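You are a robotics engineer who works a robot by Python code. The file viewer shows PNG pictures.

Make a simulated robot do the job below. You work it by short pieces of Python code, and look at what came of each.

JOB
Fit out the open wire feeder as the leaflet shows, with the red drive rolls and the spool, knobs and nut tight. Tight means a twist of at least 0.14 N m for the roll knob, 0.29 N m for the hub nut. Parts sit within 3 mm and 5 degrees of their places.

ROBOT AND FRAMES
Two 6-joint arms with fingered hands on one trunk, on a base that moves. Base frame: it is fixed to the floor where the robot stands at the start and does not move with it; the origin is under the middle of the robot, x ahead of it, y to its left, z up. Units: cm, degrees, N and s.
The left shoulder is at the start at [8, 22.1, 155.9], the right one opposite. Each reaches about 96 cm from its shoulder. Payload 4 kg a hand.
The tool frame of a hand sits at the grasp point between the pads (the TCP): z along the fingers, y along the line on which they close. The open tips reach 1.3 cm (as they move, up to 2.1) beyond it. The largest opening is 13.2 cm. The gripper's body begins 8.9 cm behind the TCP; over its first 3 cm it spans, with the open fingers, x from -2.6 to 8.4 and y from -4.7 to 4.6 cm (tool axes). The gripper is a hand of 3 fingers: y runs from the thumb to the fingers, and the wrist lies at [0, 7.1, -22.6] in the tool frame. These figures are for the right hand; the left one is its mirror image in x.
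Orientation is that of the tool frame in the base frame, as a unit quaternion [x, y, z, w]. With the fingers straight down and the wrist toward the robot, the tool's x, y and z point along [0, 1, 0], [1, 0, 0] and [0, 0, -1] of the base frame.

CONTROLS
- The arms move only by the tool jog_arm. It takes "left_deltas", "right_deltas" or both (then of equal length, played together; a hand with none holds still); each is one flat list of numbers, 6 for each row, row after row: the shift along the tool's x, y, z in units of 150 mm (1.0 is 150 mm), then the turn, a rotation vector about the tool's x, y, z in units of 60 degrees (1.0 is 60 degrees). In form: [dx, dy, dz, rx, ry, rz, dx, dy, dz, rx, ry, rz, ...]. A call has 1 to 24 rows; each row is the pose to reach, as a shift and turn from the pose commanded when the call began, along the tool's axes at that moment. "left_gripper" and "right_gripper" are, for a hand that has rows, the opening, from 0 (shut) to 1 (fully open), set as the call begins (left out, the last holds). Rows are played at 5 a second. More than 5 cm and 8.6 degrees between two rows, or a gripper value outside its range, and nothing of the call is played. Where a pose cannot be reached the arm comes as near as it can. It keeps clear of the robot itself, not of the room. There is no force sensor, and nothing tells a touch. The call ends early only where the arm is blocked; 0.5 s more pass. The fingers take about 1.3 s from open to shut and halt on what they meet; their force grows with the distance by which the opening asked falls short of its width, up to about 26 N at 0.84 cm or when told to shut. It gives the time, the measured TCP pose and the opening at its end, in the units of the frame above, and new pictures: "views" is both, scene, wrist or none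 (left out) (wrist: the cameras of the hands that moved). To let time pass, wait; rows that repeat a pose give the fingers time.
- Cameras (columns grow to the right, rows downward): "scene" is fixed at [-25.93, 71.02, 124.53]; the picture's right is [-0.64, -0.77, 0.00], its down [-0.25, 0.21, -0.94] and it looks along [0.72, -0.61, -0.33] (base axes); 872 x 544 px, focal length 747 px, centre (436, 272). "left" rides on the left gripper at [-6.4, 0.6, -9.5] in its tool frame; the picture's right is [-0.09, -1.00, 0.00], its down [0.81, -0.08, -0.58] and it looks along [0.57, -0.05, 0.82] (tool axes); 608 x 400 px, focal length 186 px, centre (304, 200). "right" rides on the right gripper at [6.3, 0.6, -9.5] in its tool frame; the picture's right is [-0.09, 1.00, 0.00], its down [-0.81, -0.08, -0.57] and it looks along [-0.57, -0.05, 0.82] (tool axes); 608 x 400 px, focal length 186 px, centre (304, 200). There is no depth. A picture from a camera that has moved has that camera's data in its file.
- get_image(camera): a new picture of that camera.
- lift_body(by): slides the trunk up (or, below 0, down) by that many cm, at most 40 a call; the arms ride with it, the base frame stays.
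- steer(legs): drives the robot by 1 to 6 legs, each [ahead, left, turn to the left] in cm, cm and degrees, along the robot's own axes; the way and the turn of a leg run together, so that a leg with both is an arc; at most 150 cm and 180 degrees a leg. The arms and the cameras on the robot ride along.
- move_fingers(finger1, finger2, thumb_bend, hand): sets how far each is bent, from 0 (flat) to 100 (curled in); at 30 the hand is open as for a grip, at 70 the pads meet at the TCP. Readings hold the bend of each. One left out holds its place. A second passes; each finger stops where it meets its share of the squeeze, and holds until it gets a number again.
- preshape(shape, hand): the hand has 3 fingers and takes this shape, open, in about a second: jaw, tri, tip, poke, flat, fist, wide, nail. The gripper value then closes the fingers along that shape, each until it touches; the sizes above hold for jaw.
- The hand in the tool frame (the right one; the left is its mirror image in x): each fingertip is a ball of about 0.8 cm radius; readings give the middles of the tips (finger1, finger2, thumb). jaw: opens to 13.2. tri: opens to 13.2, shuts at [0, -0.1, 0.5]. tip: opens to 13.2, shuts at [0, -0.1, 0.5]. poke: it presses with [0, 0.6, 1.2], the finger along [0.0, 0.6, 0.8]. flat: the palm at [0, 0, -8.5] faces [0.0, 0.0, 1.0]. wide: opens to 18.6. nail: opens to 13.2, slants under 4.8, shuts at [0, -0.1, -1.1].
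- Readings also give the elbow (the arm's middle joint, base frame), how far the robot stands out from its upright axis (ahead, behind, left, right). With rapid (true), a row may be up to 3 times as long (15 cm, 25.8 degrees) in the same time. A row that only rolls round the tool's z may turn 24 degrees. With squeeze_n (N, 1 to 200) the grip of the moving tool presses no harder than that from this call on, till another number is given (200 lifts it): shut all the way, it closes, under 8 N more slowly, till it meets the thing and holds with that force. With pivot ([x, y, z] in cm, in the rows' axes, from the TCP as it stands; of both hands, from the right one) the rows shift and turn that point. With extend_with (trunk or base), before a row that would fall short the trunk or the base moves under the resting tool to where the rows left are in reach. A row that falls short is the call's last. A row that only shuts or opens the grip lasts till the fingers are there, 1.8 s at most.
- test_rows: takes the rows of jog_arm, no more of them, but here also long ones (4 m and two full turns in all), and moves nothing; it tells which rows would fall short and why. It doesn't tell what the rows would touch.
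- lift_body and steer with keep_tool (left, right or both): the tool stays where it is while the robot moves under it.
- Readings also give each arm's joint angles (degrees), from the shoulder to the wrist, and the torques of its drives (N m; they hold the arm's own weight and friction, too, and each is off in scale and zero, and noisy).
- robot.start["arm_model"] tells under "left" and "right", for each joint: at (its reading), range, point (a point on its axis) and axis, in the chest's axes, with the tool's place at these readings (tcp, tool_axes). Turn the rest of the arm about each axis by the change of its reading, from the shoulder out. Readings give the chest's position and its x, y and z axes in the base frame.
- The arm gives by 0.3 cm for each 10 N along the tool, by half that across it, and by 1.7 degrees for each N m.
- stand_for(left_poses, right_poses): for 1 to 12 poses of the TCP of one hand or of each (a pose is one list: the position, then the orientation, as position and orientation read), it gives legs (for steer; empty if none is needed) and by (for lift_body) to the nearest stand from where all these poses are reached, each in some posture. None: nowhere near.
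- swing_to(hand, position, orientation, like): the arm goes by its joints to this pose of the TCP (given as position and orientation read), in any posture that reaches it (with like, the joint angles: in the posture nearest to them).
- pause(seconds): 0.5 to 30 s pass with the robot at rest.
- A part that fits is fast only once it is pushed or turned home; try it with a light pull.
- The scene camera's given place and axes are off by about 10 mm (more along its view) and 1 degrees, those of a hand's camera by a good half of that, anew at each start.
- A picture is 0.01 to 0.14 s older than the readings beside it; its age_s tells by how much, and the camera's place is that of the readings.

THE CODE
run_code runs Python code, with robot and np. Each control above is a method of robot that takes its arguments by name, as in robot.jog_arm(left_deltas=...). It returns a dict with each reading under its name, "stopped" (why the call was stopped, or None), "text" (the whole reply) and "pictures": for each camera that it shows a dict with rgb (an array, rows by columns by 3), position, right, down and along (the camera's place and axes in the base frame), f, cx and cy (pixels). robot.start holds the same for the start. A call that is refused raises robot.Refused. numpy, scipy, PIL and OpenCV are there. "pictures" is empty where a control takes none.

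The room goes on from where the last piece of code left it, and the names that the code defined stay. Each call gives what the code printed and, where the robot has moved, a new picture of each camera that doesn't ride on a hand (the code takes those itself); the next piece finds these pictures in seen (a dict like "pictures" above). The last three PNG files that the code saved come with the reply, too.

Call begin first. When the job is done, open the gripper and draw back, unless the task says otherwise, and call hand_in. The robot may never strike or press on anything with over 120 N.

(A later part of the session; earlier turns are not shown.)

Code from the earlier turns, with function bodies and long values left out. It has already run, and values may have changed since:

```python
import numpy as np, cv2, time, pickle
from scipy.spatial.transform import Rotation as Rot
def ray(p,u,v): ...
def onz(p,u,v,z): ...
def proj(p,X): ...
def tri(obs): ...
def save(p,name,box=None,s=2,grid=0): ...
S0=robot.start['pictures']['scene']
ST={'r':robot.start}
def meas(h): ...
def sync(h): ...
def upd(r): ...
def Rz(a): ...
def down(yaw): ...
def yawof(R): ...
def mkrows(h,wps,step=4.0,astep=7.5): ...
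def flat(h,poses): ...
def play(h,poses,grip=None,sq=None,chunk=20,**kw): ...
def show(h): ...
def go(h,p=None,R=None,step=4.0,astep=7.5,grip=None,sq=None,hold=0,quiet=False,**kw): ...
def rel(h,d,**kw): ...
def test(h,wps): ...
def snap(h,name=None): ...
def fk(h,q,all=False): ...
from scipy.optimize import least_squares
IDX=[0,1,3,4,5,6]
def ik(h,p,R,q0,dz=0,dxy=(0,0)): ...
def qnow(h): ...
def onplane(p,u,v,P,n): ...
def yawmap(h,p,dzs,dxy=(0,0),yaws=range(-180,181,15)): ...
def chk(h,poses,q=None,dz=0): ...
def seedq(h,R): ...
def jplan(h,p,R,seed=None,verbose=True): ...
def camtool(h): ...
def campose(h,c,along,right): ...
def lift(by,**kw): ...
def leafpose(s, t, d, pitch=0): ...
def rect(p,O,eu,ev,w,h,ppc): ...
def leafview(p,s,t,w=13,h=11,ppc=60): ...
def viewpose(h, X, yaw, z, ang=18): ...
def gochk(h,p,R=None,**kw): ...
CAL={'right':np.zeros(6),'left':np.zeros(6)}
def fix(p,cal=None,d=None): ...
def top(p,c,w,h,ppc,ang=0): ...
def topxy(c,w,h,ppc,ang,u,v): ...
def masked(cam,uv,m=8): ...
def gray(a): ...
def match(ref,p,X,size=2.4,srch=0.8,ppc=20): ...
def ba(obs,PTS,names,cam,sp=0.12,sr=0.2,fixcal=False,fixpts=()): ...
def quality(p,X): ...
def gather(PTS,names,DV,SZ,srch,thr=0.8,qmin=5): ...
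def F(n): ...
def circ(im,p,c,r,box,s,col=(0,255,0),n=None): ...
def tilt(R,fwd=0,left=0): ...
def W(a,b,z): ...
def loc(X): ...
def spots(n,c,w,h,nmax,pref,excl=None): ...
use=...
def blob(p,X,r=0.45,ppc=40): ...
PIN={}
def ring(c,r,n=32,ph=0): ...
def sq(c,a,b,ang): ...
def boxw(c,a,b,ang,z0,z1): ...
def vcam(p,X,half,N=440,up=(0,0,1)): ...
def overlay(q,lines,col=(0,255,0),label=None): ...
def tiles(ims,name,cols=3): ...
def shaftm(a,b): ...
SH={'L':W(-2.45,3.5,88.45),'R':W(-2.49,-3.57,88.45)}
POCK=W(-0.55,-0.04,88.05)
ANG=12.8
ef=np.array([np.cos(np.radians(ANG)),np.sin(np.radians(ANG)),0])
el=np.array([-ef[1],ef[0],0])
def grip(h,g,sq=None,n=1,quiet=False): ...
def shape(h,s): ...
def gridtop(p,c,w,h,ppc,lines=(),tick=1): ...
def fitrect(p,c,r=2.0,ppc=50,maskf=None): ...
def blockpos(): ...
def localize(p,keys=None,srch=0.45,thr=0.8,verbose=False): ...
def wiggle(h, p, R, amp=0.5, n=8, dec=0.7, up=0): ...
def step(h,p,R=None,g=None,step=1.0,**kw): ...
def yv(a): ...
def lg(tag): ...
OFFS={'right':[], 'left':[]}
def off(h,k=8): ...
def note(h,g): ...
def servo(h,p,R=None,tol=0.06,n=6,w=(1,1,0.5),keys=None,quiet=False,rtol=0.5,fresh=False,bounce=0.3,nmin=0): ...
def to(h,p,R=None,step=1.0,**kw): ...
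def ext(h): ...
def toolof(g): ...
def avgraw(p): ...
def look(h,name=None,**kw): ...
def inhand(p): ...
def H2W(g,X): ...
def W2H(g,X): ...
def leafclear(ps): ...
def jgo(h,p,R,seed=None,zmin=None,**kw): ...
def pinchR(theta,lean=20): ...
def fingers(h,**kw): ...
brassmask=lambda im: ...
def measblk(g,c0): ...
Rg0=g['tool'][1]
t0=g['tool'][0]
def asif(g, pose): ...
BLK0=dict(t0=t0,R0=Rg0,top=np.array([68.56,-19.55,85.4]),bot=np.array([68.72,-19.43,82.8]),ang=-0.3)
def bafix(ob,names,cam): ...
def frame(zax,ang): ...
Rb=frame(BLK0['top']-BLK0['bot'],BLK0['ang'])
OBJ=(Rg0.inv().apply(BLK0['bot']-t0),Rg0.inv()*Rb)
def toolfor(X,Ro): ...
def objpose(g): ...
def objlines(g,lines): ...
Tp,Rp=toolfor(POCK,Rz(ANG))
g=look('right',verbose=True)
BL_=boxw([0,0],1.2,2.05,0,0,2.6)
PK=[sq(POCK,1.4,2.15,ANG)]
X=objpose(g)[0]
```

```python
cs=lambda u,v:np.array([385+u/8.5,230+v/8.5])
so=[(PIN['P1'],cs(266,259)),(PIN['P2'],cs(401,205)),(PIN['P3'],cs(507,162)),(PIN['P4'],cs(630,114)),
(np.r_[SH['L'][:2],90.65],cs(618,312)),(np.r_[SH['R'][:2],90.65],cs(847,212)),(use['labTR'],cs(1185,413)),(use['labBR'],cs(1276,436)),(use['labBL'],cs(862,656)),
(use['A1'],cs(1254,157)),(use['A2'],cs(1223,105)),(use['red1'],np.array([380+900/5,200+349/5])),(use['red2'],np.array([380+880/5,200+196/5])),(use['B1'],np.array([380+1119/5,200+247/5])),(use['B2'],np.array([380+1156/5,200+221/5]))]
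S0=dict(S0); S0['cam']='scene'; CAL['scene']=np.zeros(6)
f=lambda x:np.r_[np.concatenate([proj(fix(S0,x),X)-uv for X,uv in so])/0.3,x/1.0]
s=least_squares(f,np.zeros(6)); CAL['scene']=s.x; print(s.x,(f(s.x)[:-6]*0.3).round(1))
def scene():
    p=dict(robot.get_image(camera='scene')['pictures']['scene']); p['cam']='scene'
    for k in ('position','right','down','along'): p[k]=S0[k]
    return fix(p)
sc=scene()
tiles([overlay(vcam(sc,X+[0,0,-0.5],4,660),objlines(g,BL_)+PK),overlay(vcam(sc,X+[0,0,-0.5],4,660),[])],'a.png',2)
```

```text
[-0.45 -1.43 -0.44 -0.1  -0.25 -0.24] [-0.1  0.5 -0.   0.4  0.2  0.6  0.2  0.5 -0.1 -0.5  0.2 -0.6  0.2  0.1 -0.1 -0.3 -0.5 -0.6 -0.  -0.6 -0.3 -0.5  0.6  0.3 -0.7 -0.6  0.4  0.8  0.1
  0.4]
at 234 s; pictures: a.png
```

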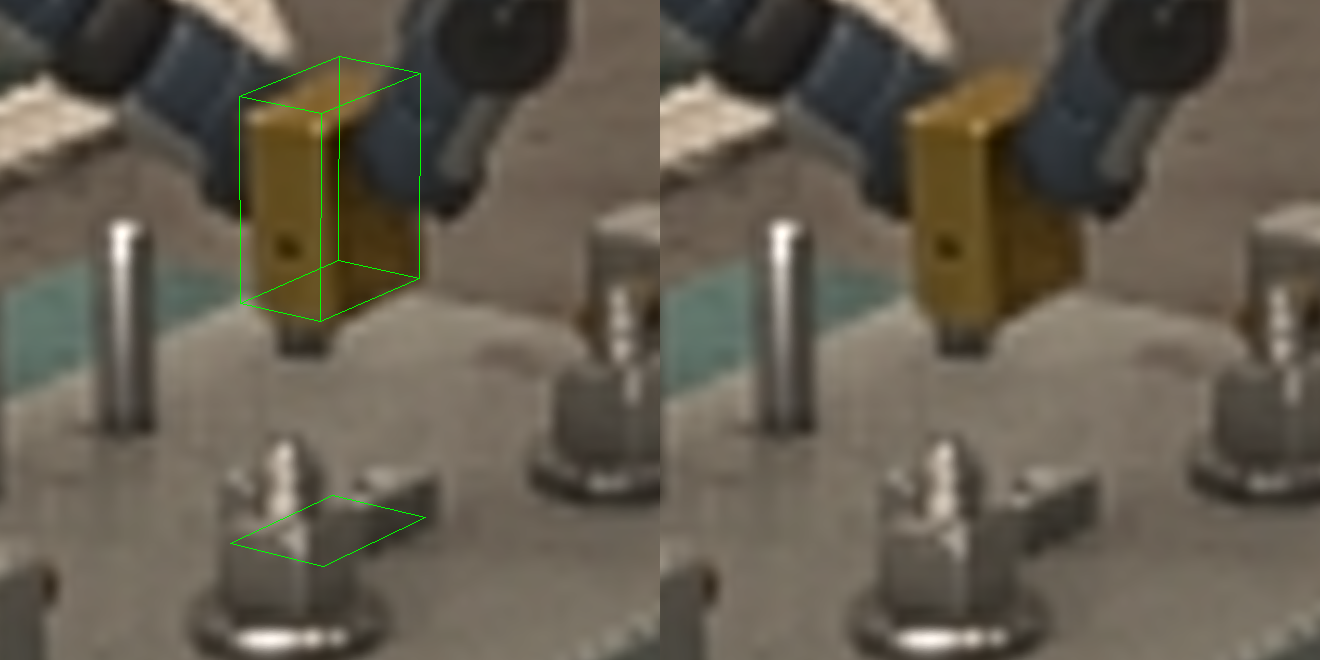

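```python
t,R=g['tool']; Xo,Ro=objpose(g)
topX=Xo+Ro.apply([0,0,2.6])+[0,0,-0.08]-0.02*el; botX=Xo-0.05*ef-0.09*el+[0,0,-0.05]
Rb=frame(topX-botX,ANG); OBJ=(R.inv().apply(botX-t),R.inv()*Rb)
BL_=boxw([0,0],1.2,2.0,0,0,2.6)
Tp,Rp=toolfor(POCK,Rz(ANG)); print(Tp,ik('right',Tp,Rp,qnow('right')))
to('right',Tp+[0,0,0.9],Rp,step=0.7)
g=servo('right',Tp+[0,0,0.9],Rp,tol=0.035,n=8,w=(1,1,0.3))
def both(g,lines,X,name='a.png',h1=3,h2=4):
    sc=scene()
    tiles([overlay(vcam(g,X,h1,600),lines),overlay(vcam(g,X,h1,600),[]),overlay(vcam(sc,X,h2,600),lines),overlay(vcam(sc,X,h2,600),[])],name,2)
both(g,objlines(g,BL_)+PK,POCK+[0,0,1.5])
```

```text
[54.89  0.08 90.76] (array([-30.91,  17.17,   0.  ,  78.41,  -6.63, -67.53, 163.94]), np.float64(1.2906954969062263e-12))
servo it 2 n 5 tool [54.88  0.11 91.72] err [-0.    0.03  0.06] rot [-0.   -0.08  0.  ] off [0.25 0.11 0.  ]
at 237 s; pictures: scene, a.png
```

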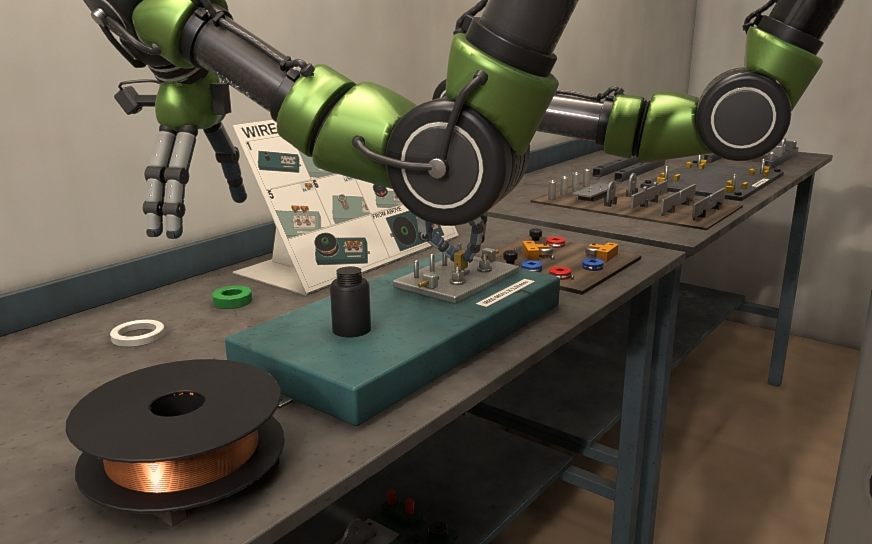

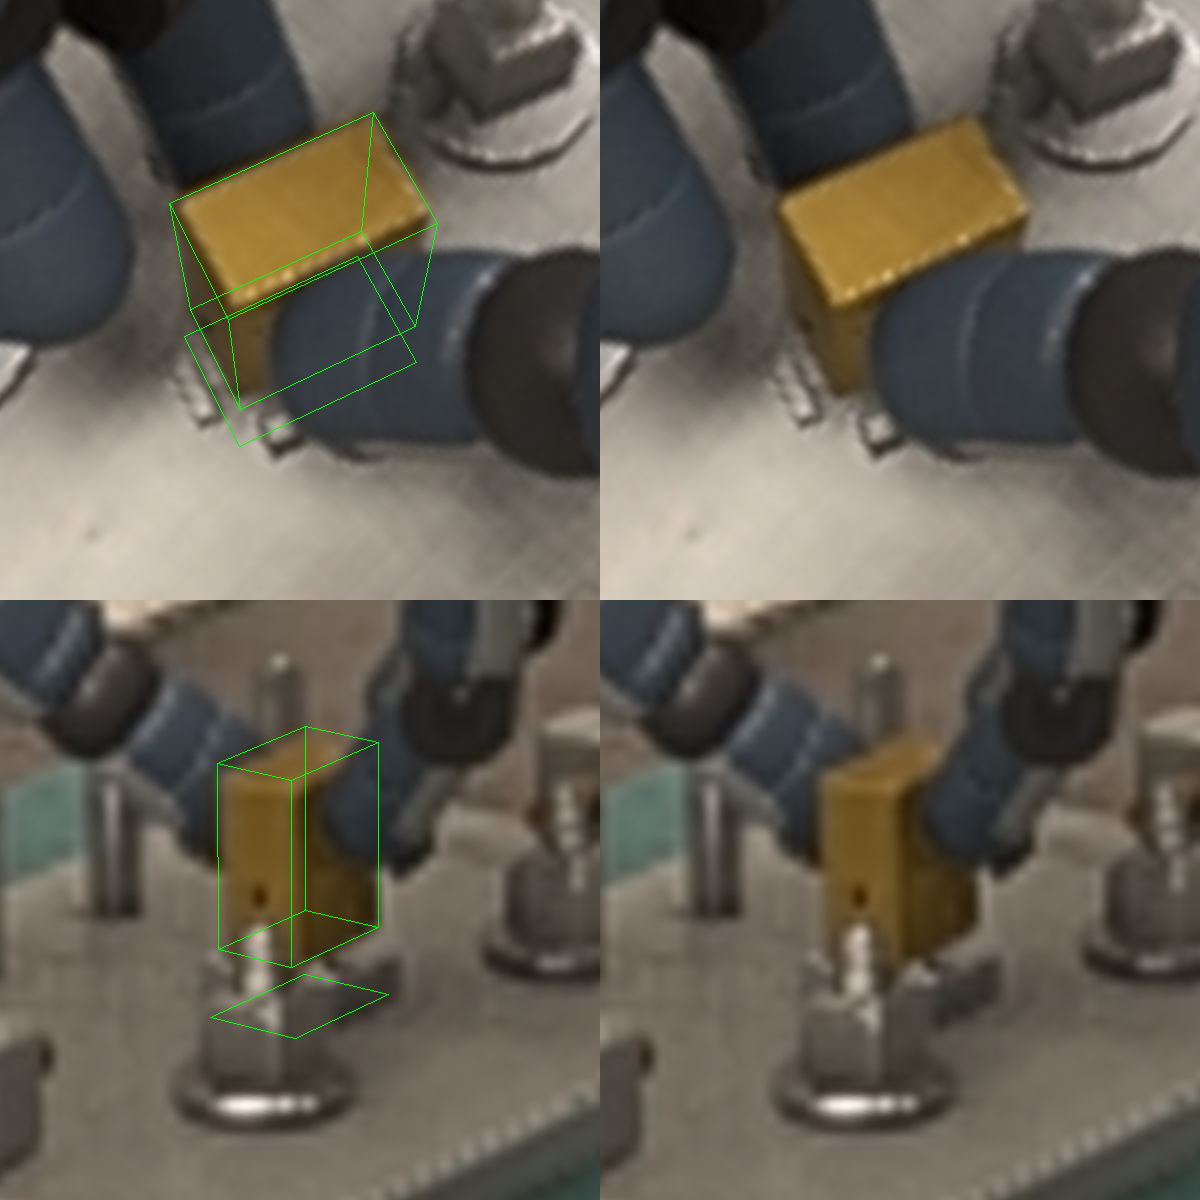

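```python
def inshift(ref,g,Xh,size=1.6):
    uv,sc=match(inhand(ref),inhand(g),Xh,size,0.6,30)
    if uv is None: return None
    return (onz(inhand(g),*uv,Xh[2])-Xh)[:2].round(2),round(float(sc),2)
ref=g; Xh=W2H(g,objpose(g)[0]+[0,0,2.55])
for dz in (0.65,0.4,0.15,0.0):
    to('right',Tp+[0,0,dz],step=0.3,hold=1); g=look('right')
    print(dz,'obj-pocket',objpose(g)[0]-POCK,'shift',inshift(ref,g,Xh,2.2),ST['r']['right_fingertips'],ST['r']['right_joint torques'])
both(g,objlines(g,BL_)+PK,POCK+[0,0,1.5])
```

```text
0.65 obj-pocket [-0.07  0.05  0.67] shift (array([ 0.01, -0.01]), 0.99) [[1.17, 1.77, 0.63], [-1.15, 1.21, 0.74], [0.04, -1.06, 0.46]] [-0.1, 12.98, -0.98, 7.58, -0.23, 0.52, -0.08]
0.4 obj-pocket [-0.03  0.02  0.35] shift (array([ 0.  , -0.02]), 0.99) [[1.17, 1.77, 0.63], [-1.15, 1.21, 0.74], [0.04, -1.06, 0.46]] [-0.35, 14.09, -1.85, 7.68, -0.29, 0.56, 0.01]
0.15 obj-pocket [-0.03 -0.02  0.18] shift (array([ 0.01, -0.01]), 0.99) [[1.17, 1.77, 0.63], [-1.15, 1.21, 0.74], [0.04, -1.06, 0.46]] [-0.17, 13.99, -1.64, 7.8, -0.33, 0.46, -0.04]
0.0 obj-pocket [-0.04  0.03  0.13] shift (array([0.03, 0.  ]), 0.99) [[1.17, 1.77, 0.63], [-1.15, 1.21, 0.74], [0.04, -1.06, 0.46]] [-1.03, 13.31, -1.43, 6.38, -0.07, 0.37, 0.19]
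at 240 s; pictures: scene, a.png
```

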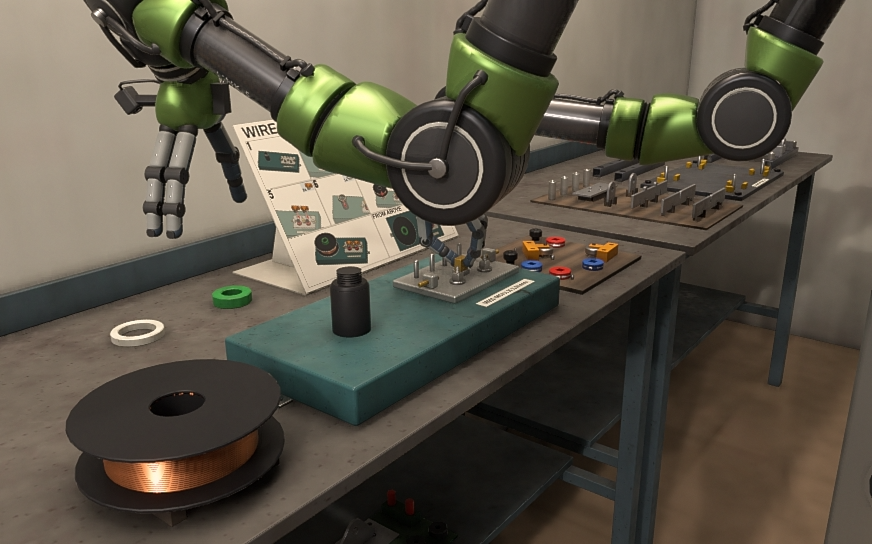

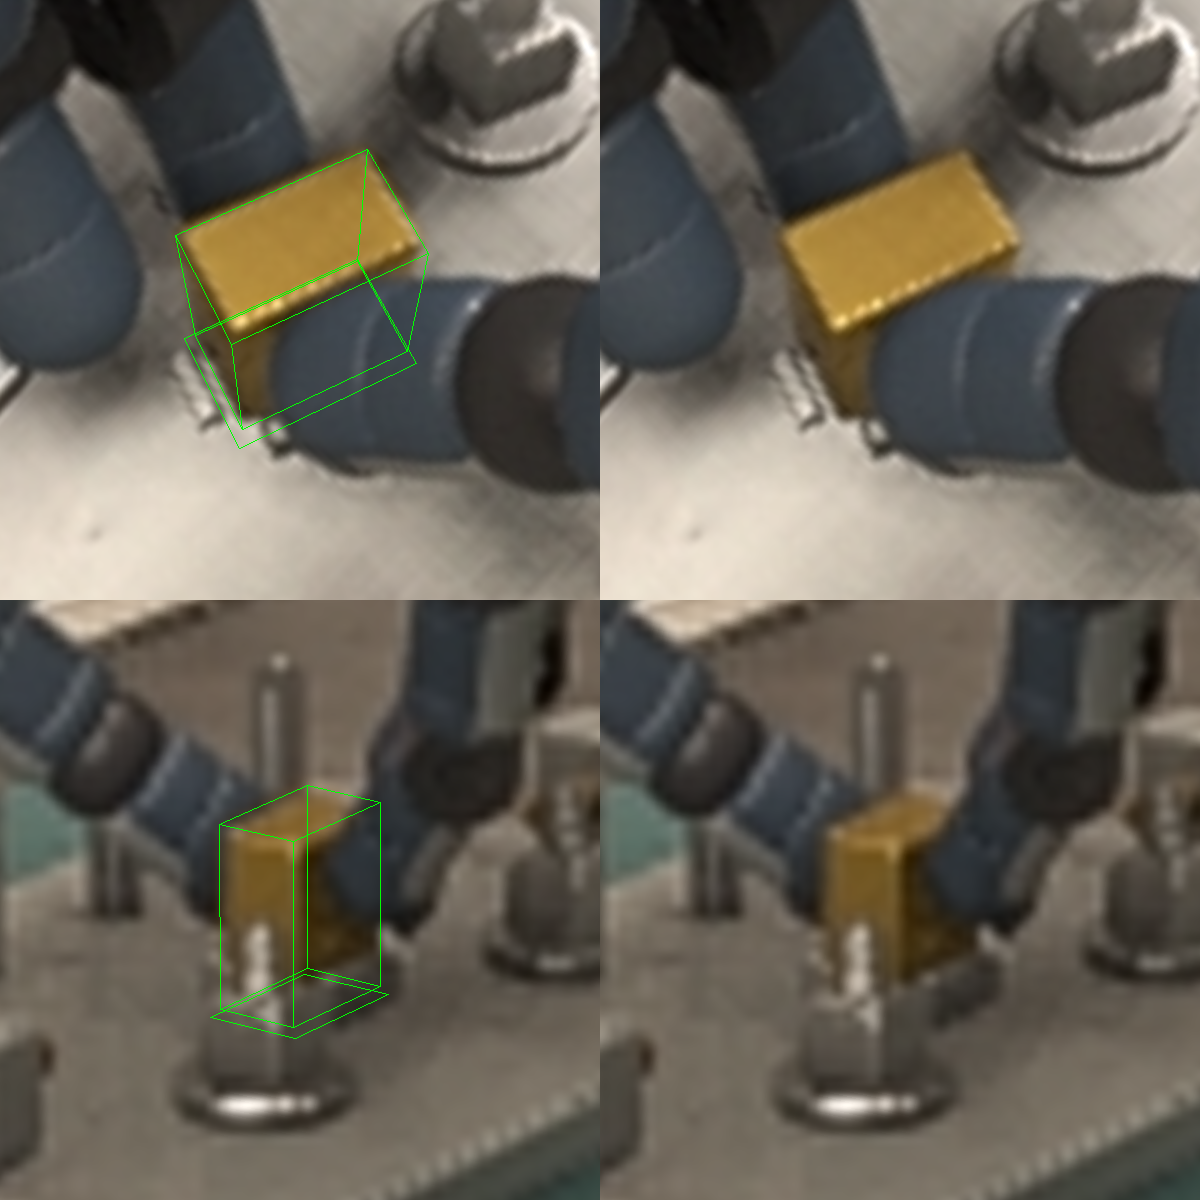

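```python
lib10=r'''
def torq(h,n=4):
    T=[]
    for i in range(n):
        r=upd(robot.pause(seconds=0.5)); T.append(r[h+'_joint torques'])
    return np.mean(T,0)
def jac(h,q=None):
    q=qnow(h) if q is None else q; p0,R_=fk(h,q); J=[]
    for i in IDX:
        d=q.copy(); d[i]+=0.1; p,R=fk(h,d); J.append(np.r_[(p-p0)/100,(R*R_.inv()).as_rotvec()]/np.radians(0.1))
    return np.array(J)
SIG=np.array([.5,.5,.2,.06,.08,.05])
def wrench(h,dt,sm=(0.05,0.05,0.3)):
    """force (N) and moment (N m) that the hand exerts, from the change of the joint torques"""
    J=jac(h); A=np.vstack([J/SIG[:,None]*2,np.diag([1/30]*3+[1/s for s in sm])]); b=np.r_[np.array(dt)[IDX]/SIG*2,np.zeros(6)]
    return np.linalg.lstsq(A,b,rcond=None)[0]
'''
open('lib10.py','w').write(lib10); exec(lib10)
base=np.array([-0.2,13.7,-1.5,7.69,-0.28,0.51,-0.04])
print(wrench('right',torq('right')-base))
for dz in (-0.2,-0.35):
    to('right',Tp+[0,0,dz],step=0.3,hold=1); g=look('right')
    print(dz,'obj-pocket',objpose(g)[0]-POCK,'shift',inshift(ref,g,Xh,2.2),ST['r']['right_fingertips'],wrench('right',torq('right')-base))
both(g,objlines(g,BL_)+PK,POCK+[0,0,1.5])
```

```text
[-1.14  0.55 -0.67 -0.04 -0.   -0.05]
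-0.2 obj-pocket [-0.14 -0.05 -0.28] shift (array([-0.21,  0.02]), 0.94) [[1.17, 1.77, 0.63], [-1.26, 0.91, 0.46], [0.04, -1.51, 0.32]] [-0.42 -0.33  0.8  -0.02  0.02 -0.  ]
-0.35 obj-pocket [ 0.01  0.04 -0.25] shift (array([0.09, 0.05]), 0.96) [[1.17, 1.77, 0.63], [-1.24, 1.22, 0.63], [-0.02, -1.03, 0.42]] [-2.36 -0.4  -0.51 -0.03  0.01 -0.01]
at 248 s; pictures: scene, a.png
```

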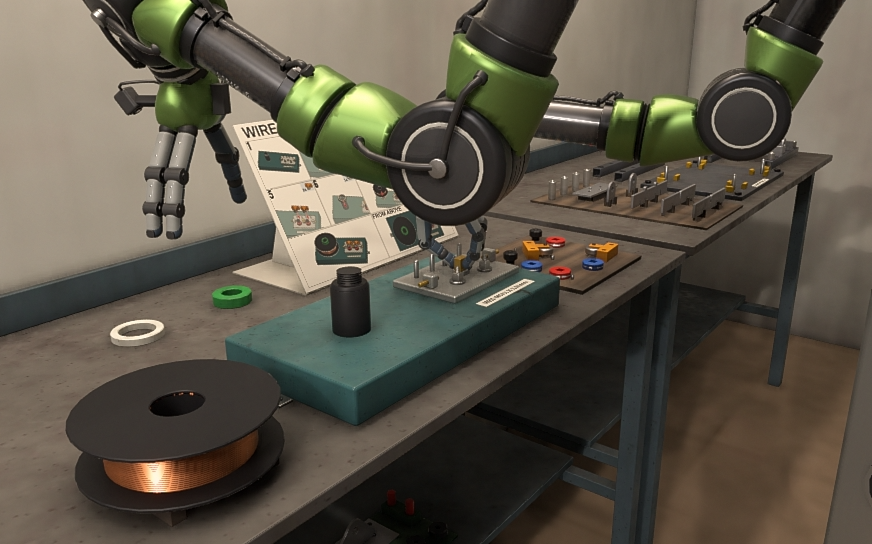

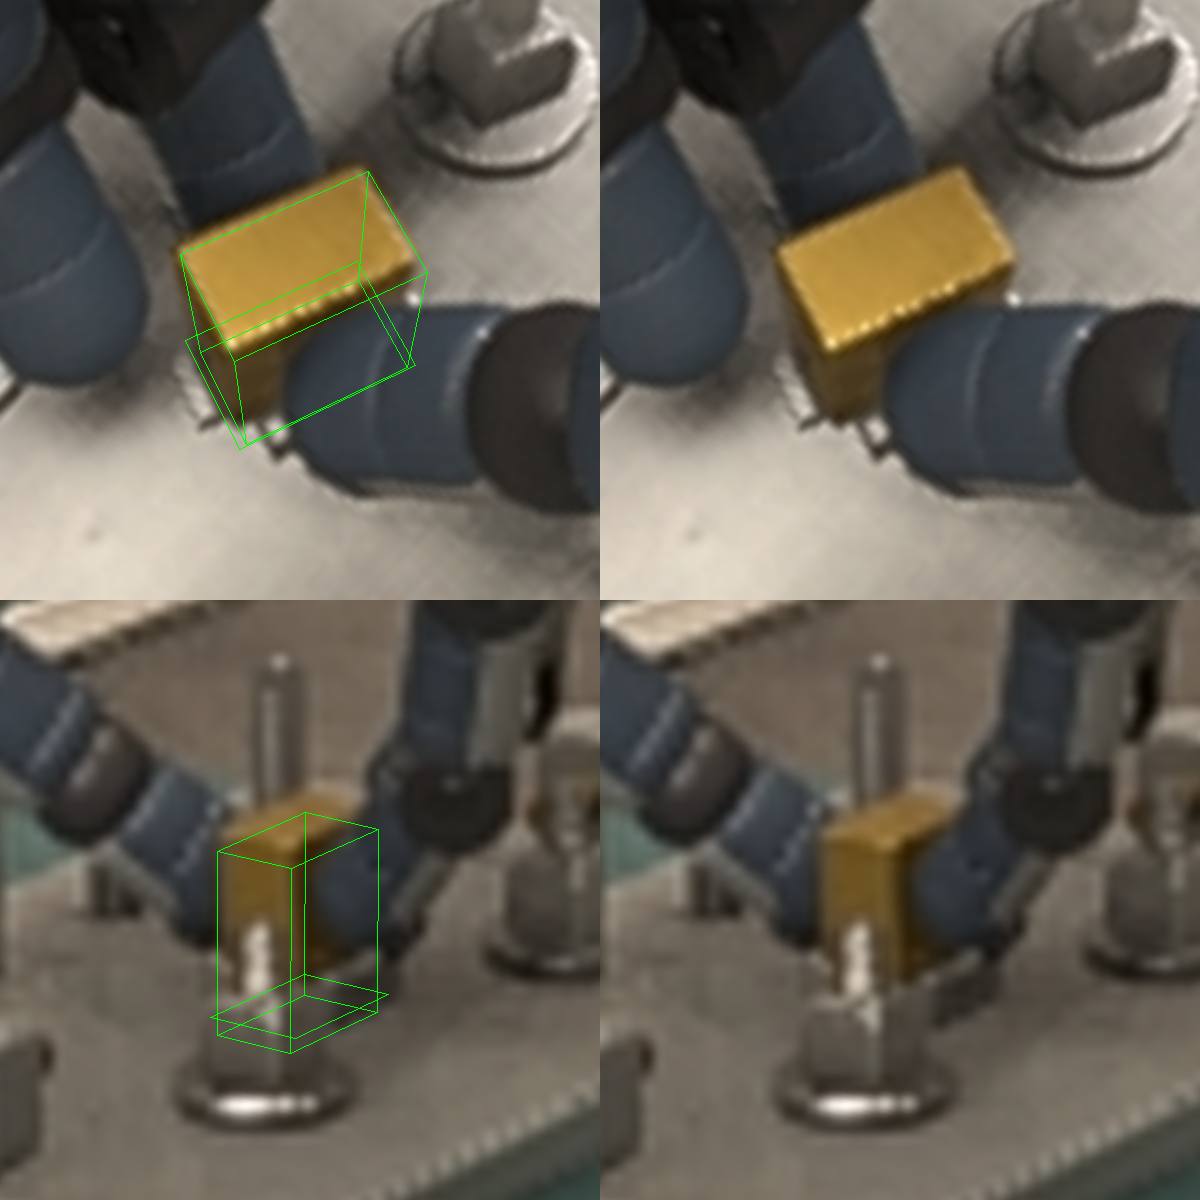

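```python
to('right',Tp+[0,0,0.1],step=0.3)
fingers('right',finger2=64,thumb_bend=65)
to('right',Tp+[0,0,4],step=0.8)
g=look('right','G1')
gochk('right',POCK+[0,0,7],down(-110))
g2=look('right','G2')
GB=boxw(POCK,1.2,2.0,ANG,88.2,90.75)
sc=scene()
tiles([overlay(vcam(x,POCK+[0,0,1.3],2.8,440),L) for L in (GB,[]) for x in (g,g2,sc)],'a.png',3)
```

```text
w 2.25 bend [64.0, 64.0, 65.0] tips [[1.17, 1.77, 0.63], [-1.16, 1.75, 0.53], [0.03, -1.74, 0.35]]
right t 252.6 pos [54.55  0.4  95.03] yaw -110.0 err [ 0.23  0.2  -0.02] rot [ 0.09 -0.13 -0.04] w 2.21 q [-19.6, 13.4, 0.0, 90.5, 30.6, -77.3, 129.9]
at 253 s; pictures: scene, a.png
```

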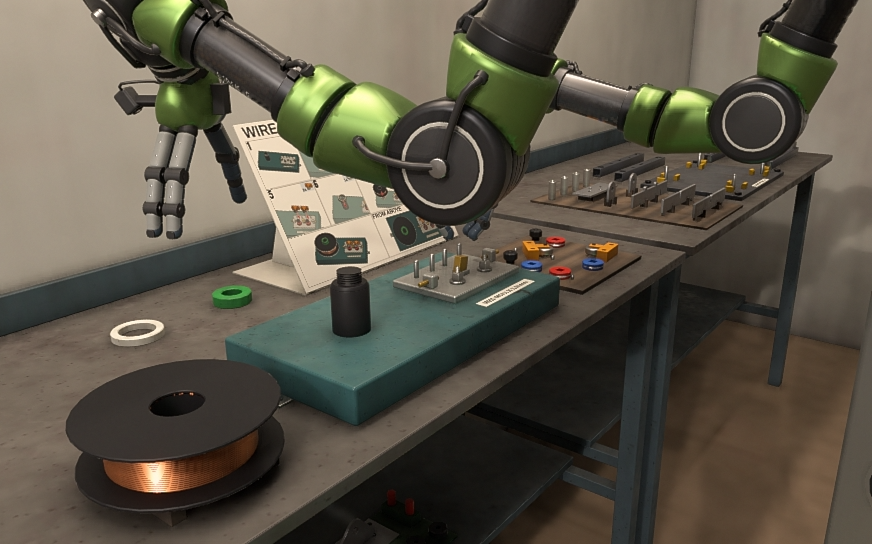

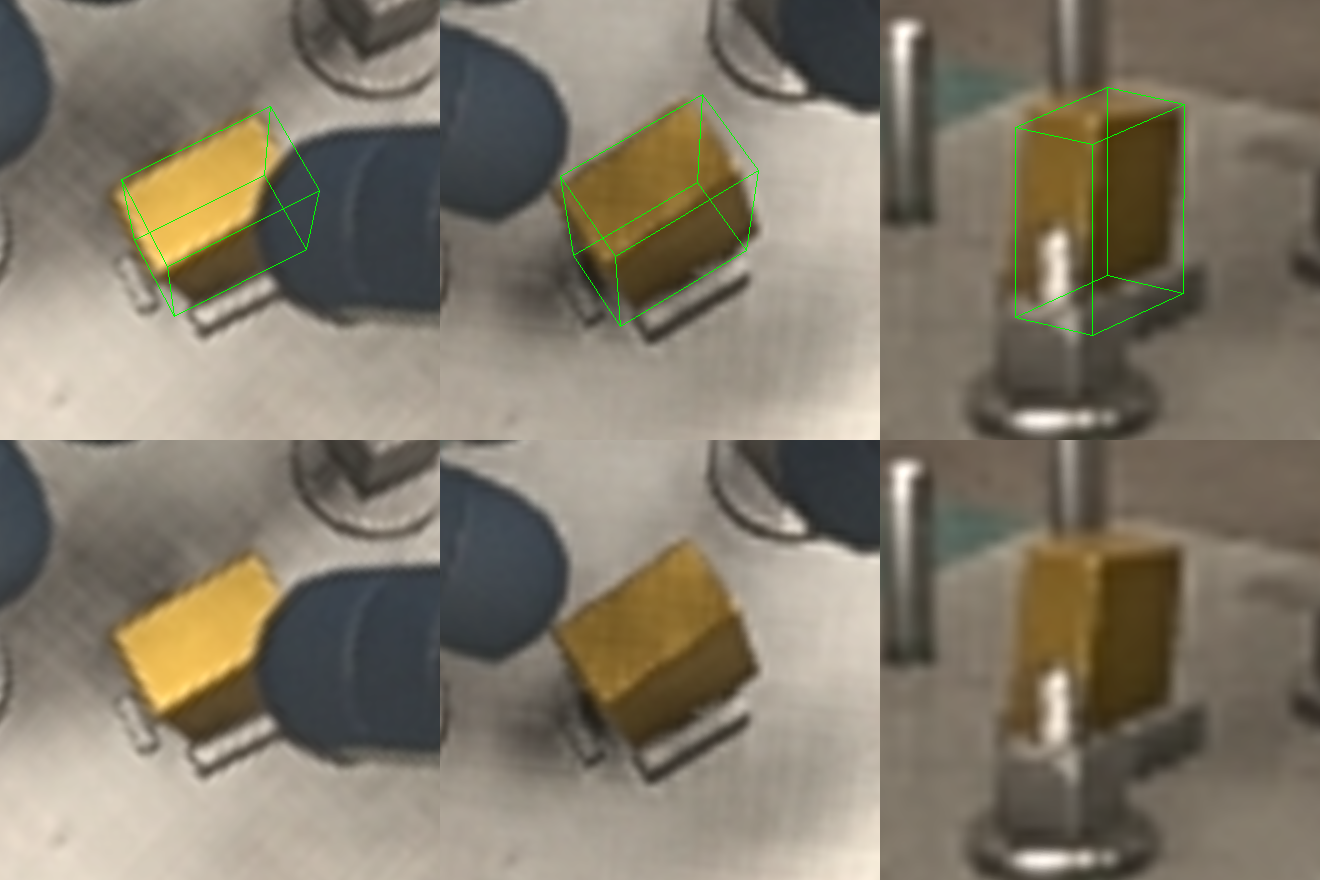

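```python
gochk('right',POCK+[0,0,7],down(-77.2),grip=1.0,hold=4)
gochk('right',POCK+[0,0,4.6]+2.0*ef-2*el,down(-77.2))
g=look('right','G3'); print(g['n'])
GB=boxw(POCK,1.2,2.0,ANG,88.2,90.75)
tiles([overlay(vcam(g,POCK+[0,0,1.3],2.5,660),L) for L in (GB,[])],'a.png',2)
save(g,'r.png')
```

```text
right t 254.5 pos [54.6   0.46 94.94] yaw -77.4 err [ 0.28  0.26 -0.11] rot [-0.09 -0.24 -0.17] w 13.09 q [-18.0, 19.1, 0.0, 82.3, 39.9, -95.1, 101.2]
right t 255.4 pos [56.73 -1.15 92.56] yaw -77.4 err [ 0.01  0.16 -0.09] rot [ 0.01 -0.11 -0.17] w 13.09 q [-15.5, 21.8, 0.0, 74.3, 40.0, -92.7, 96.0]
9
at 255 s; pictures: scene, a.png, r.png
```

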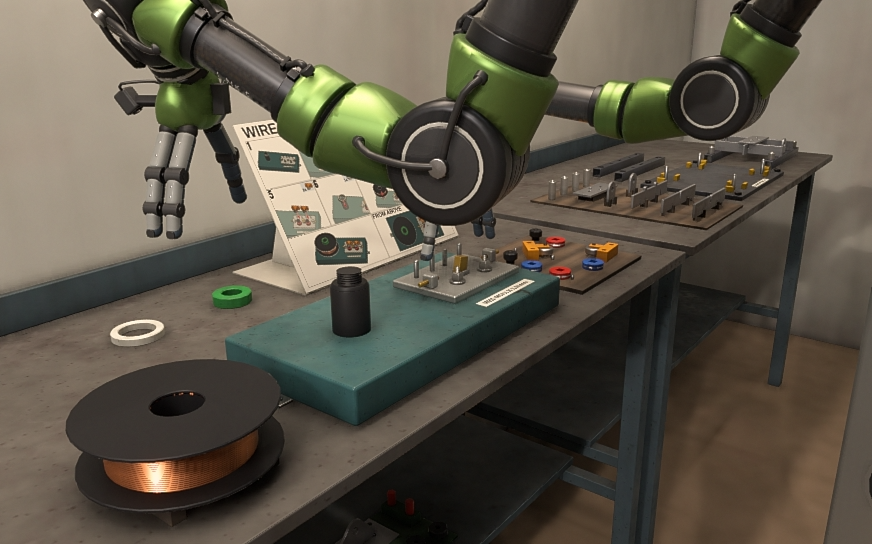

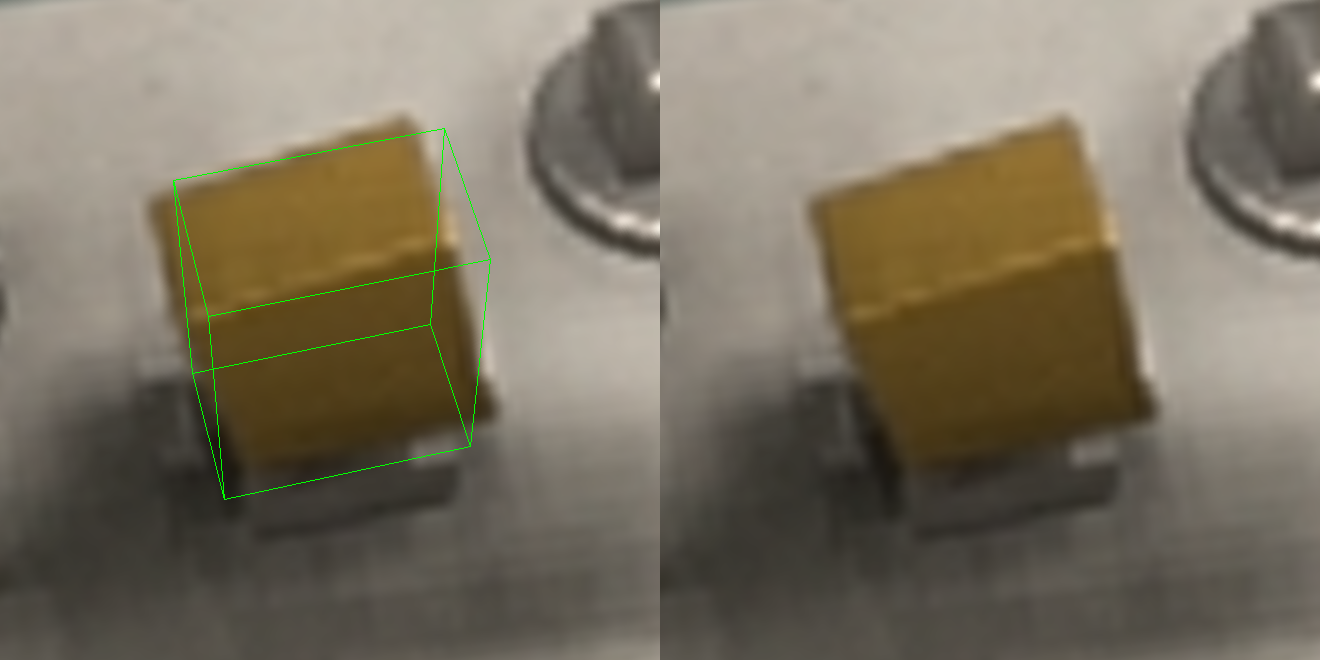

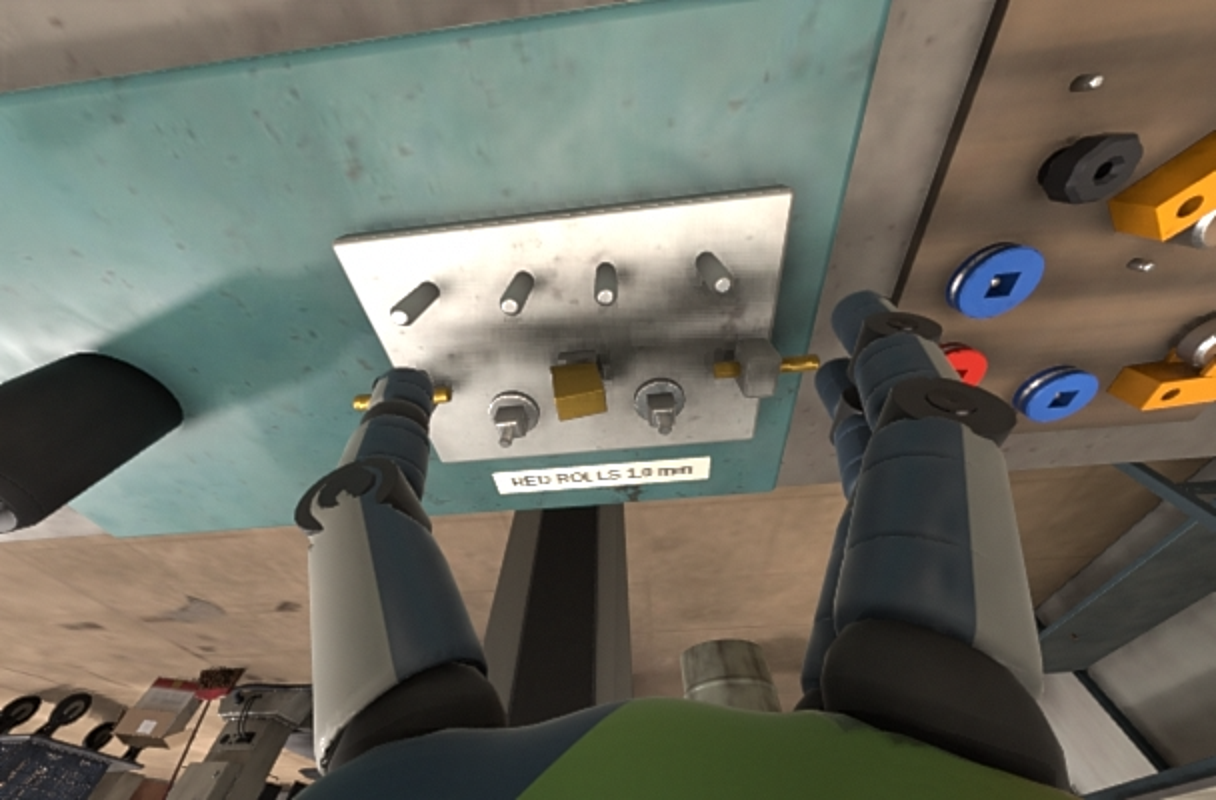

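```python
r=grip('right',0.85,sq=200)
th=np.array(r['right_fingertips'][2]); th[0]=0; Rg=down(-77.2)
def thumbat(b,z): return np.r_[(POCK+b*el)[:2],z]-Rg.apply(th)
to('right',thumbat(2.45,92),Rg,step=2); OFFS['right']=[]
g=servo('right',thumbat(2.45,92),Rg,tol=0.08,nmin=1,n=3)
to('right',thumbat(2.45,89.4),step=0.7); g=look('right'); print(g['tool'][0]-thumbat(2.45,89.4),g['n'])
ims=[overlay(vcam(g,POCK+[0,0,1.3],3,440),GB)]
for b in (2.0,1.8,1.62):
    to('right',thumbat(b,89.4),step=0.15,hold=1); g=look('right'); print(b,g['tool'][0]-thumbat(b,89.4),g['n'])
    ims.append(overlay(vcam(g,POCK+[0,0,1.3],3,440),GB))
to('right',thumbat(2.3,89.45),step=0.15,hold=1); g=look('right'); ims.append(overlay(vcam(g,POCK+[0,0,1.3],3,440),GB))
ims.append(overlay(vcam(scene(),POCK+[0,0,1.3],3,440),GB))
tiles(ims,'a.png',3)
```

```text
right g 0.85 w 11.17 bend [36.0, 36.0, 37.0] tips [[1.14, 6.38, 0.47], [-1.2, 6.3, 0.52], [0.04, -6.5, 0.46]]
servo it 2 n 8 tool [55.18 -3.83 92.42] err [-0.04 -0.08 -0.04] rot [-0.09  0.02 -0.13] off [ 0.22  0.15 -0.13]
[ 0.02  0.06 -0.03] 6
2.0 [-0.01 -0.09  0.1 ] 6
1.8 [-0.04 -0.07  0.07] 6
1.62 [-0.09  0.04  0.12] 6
at 265 s; pictures: scene, a.png
```

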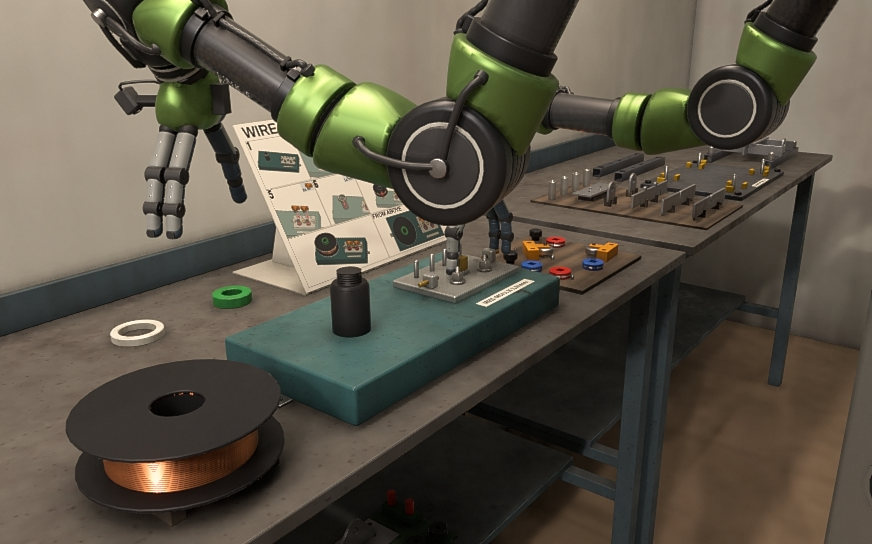

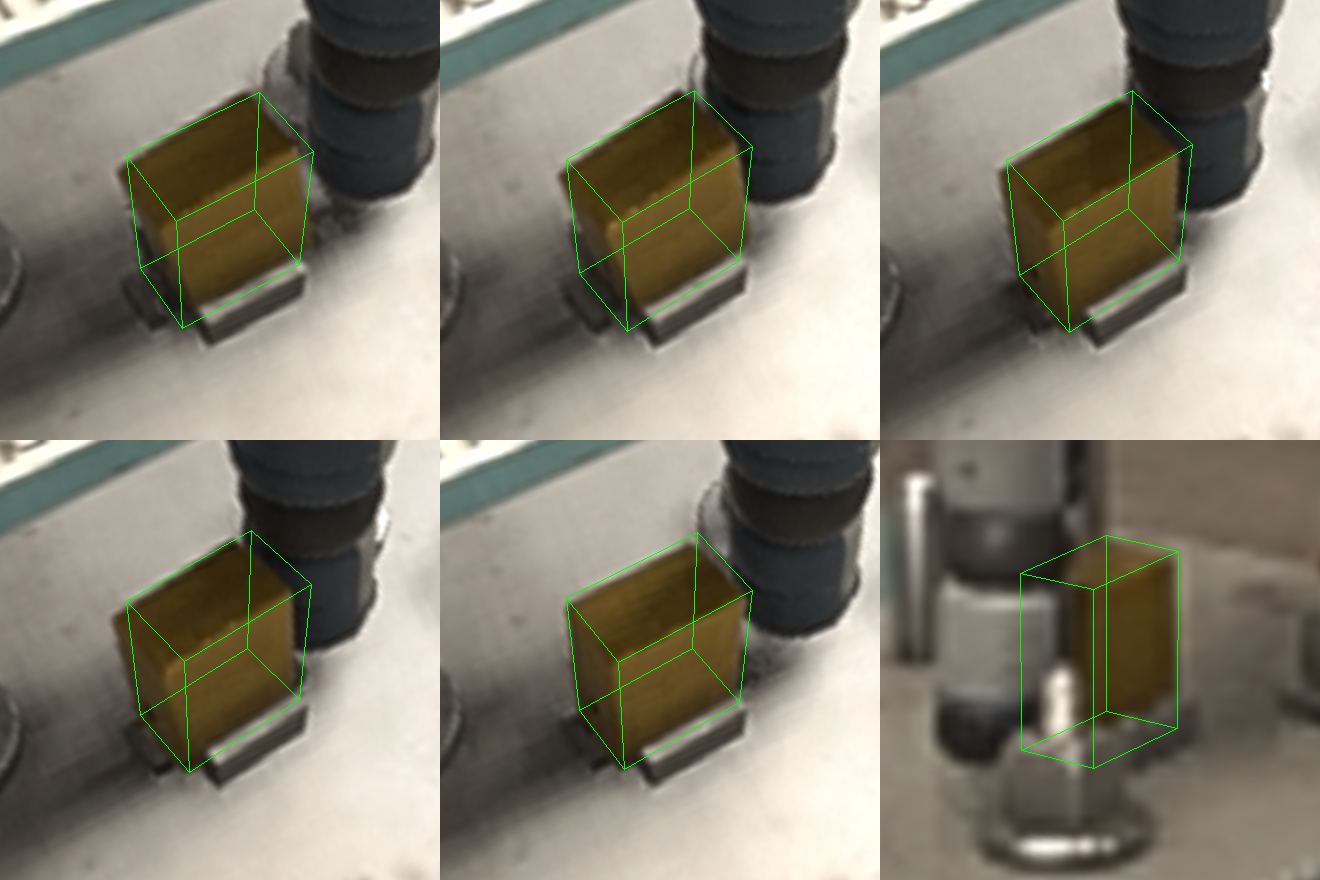

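```python
to('right',thumbat(2.4,92.4),step=1)
to('right',thumbat(0.0,92.4),step=1); g=servo('right',thumbat(0.0,92.2),Rg,tol=0.08,n=3)
ims=[overlay(vcam(scene(),POCK+[0,0,1.3],3,440),GB)]
base=torq('right',6)
for z in (91.7,91.45,91.2,91.0):
    to('right',thumbat(0,z),step=0.15,hold=1); g=look('right'); w=wrench('right',torq('right')-base); print(z,g['tool'][0]-thumbat(0,z),w,ST['r']['right_fingertips'][2])
    if w[2]<-14: break
ims.append(overlay(vcam(scene(),POCK+[0,0,1.3],3,440),GB))
to('right',thumbat(0,94),step=0.7)
gochk('right',POCK+[0,0,5]+2.0*ef-1*el,down(-77.2))
g=look('right','G4')
ims.append(overlay(vcam(scene(),POCK+[0,0,1.3],3,440),GB))
ims+=[overlay(vcam(g,POCK+[0,0,1.3],2.5,440),L) for L in (GB,[])]+[vcam(scene(),POCK+[0,0,1.3],3,440)['rgb']]
tiles(ims,'a.png',3)
```

```text
servo it 2 n 9 tool [55.75 -6.19 92.63] err [-0.01 -0.04 -0.03] rot [-0.14  0.09  0.25] off [ 0.17  0.12 -0.12]
91.7 [-0.1  -0.1  -0.02] [-0.04  0.   -0.3  -0.01  0.02  0.01] [-0.01, -6.43, 0.33]
91.45 [-0.05 -0.1   0.09] [ 0.01 -0.24 -0.46  0.   -0.   -0.  ] [0.04, -6.56, 0.44]
91.2 [-0.06 -0.04  0.19] [ 1.12  0.32 -4.1  -0.05 -0.01 -0.07] [-0.03, -6.6, 0.52]
91.0 [-0.01 -0.02  0.32] [ 1.82 -0.1  -6.11 -0.05  0.   -0.08] [-0.04, -6.54, 0.44]
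right t 286.9 pos [56.56 -0.2  93.  ] yaw -77.4 err [ 0.06  0.14 -0.05] rot [-0.03  0.23 -0.17] w 11.26 q [-16.6, 22.1, 0.0, 74.6, 39.8, -92.6, 97.4]
at 287 s; pictures: scene, a.png
```

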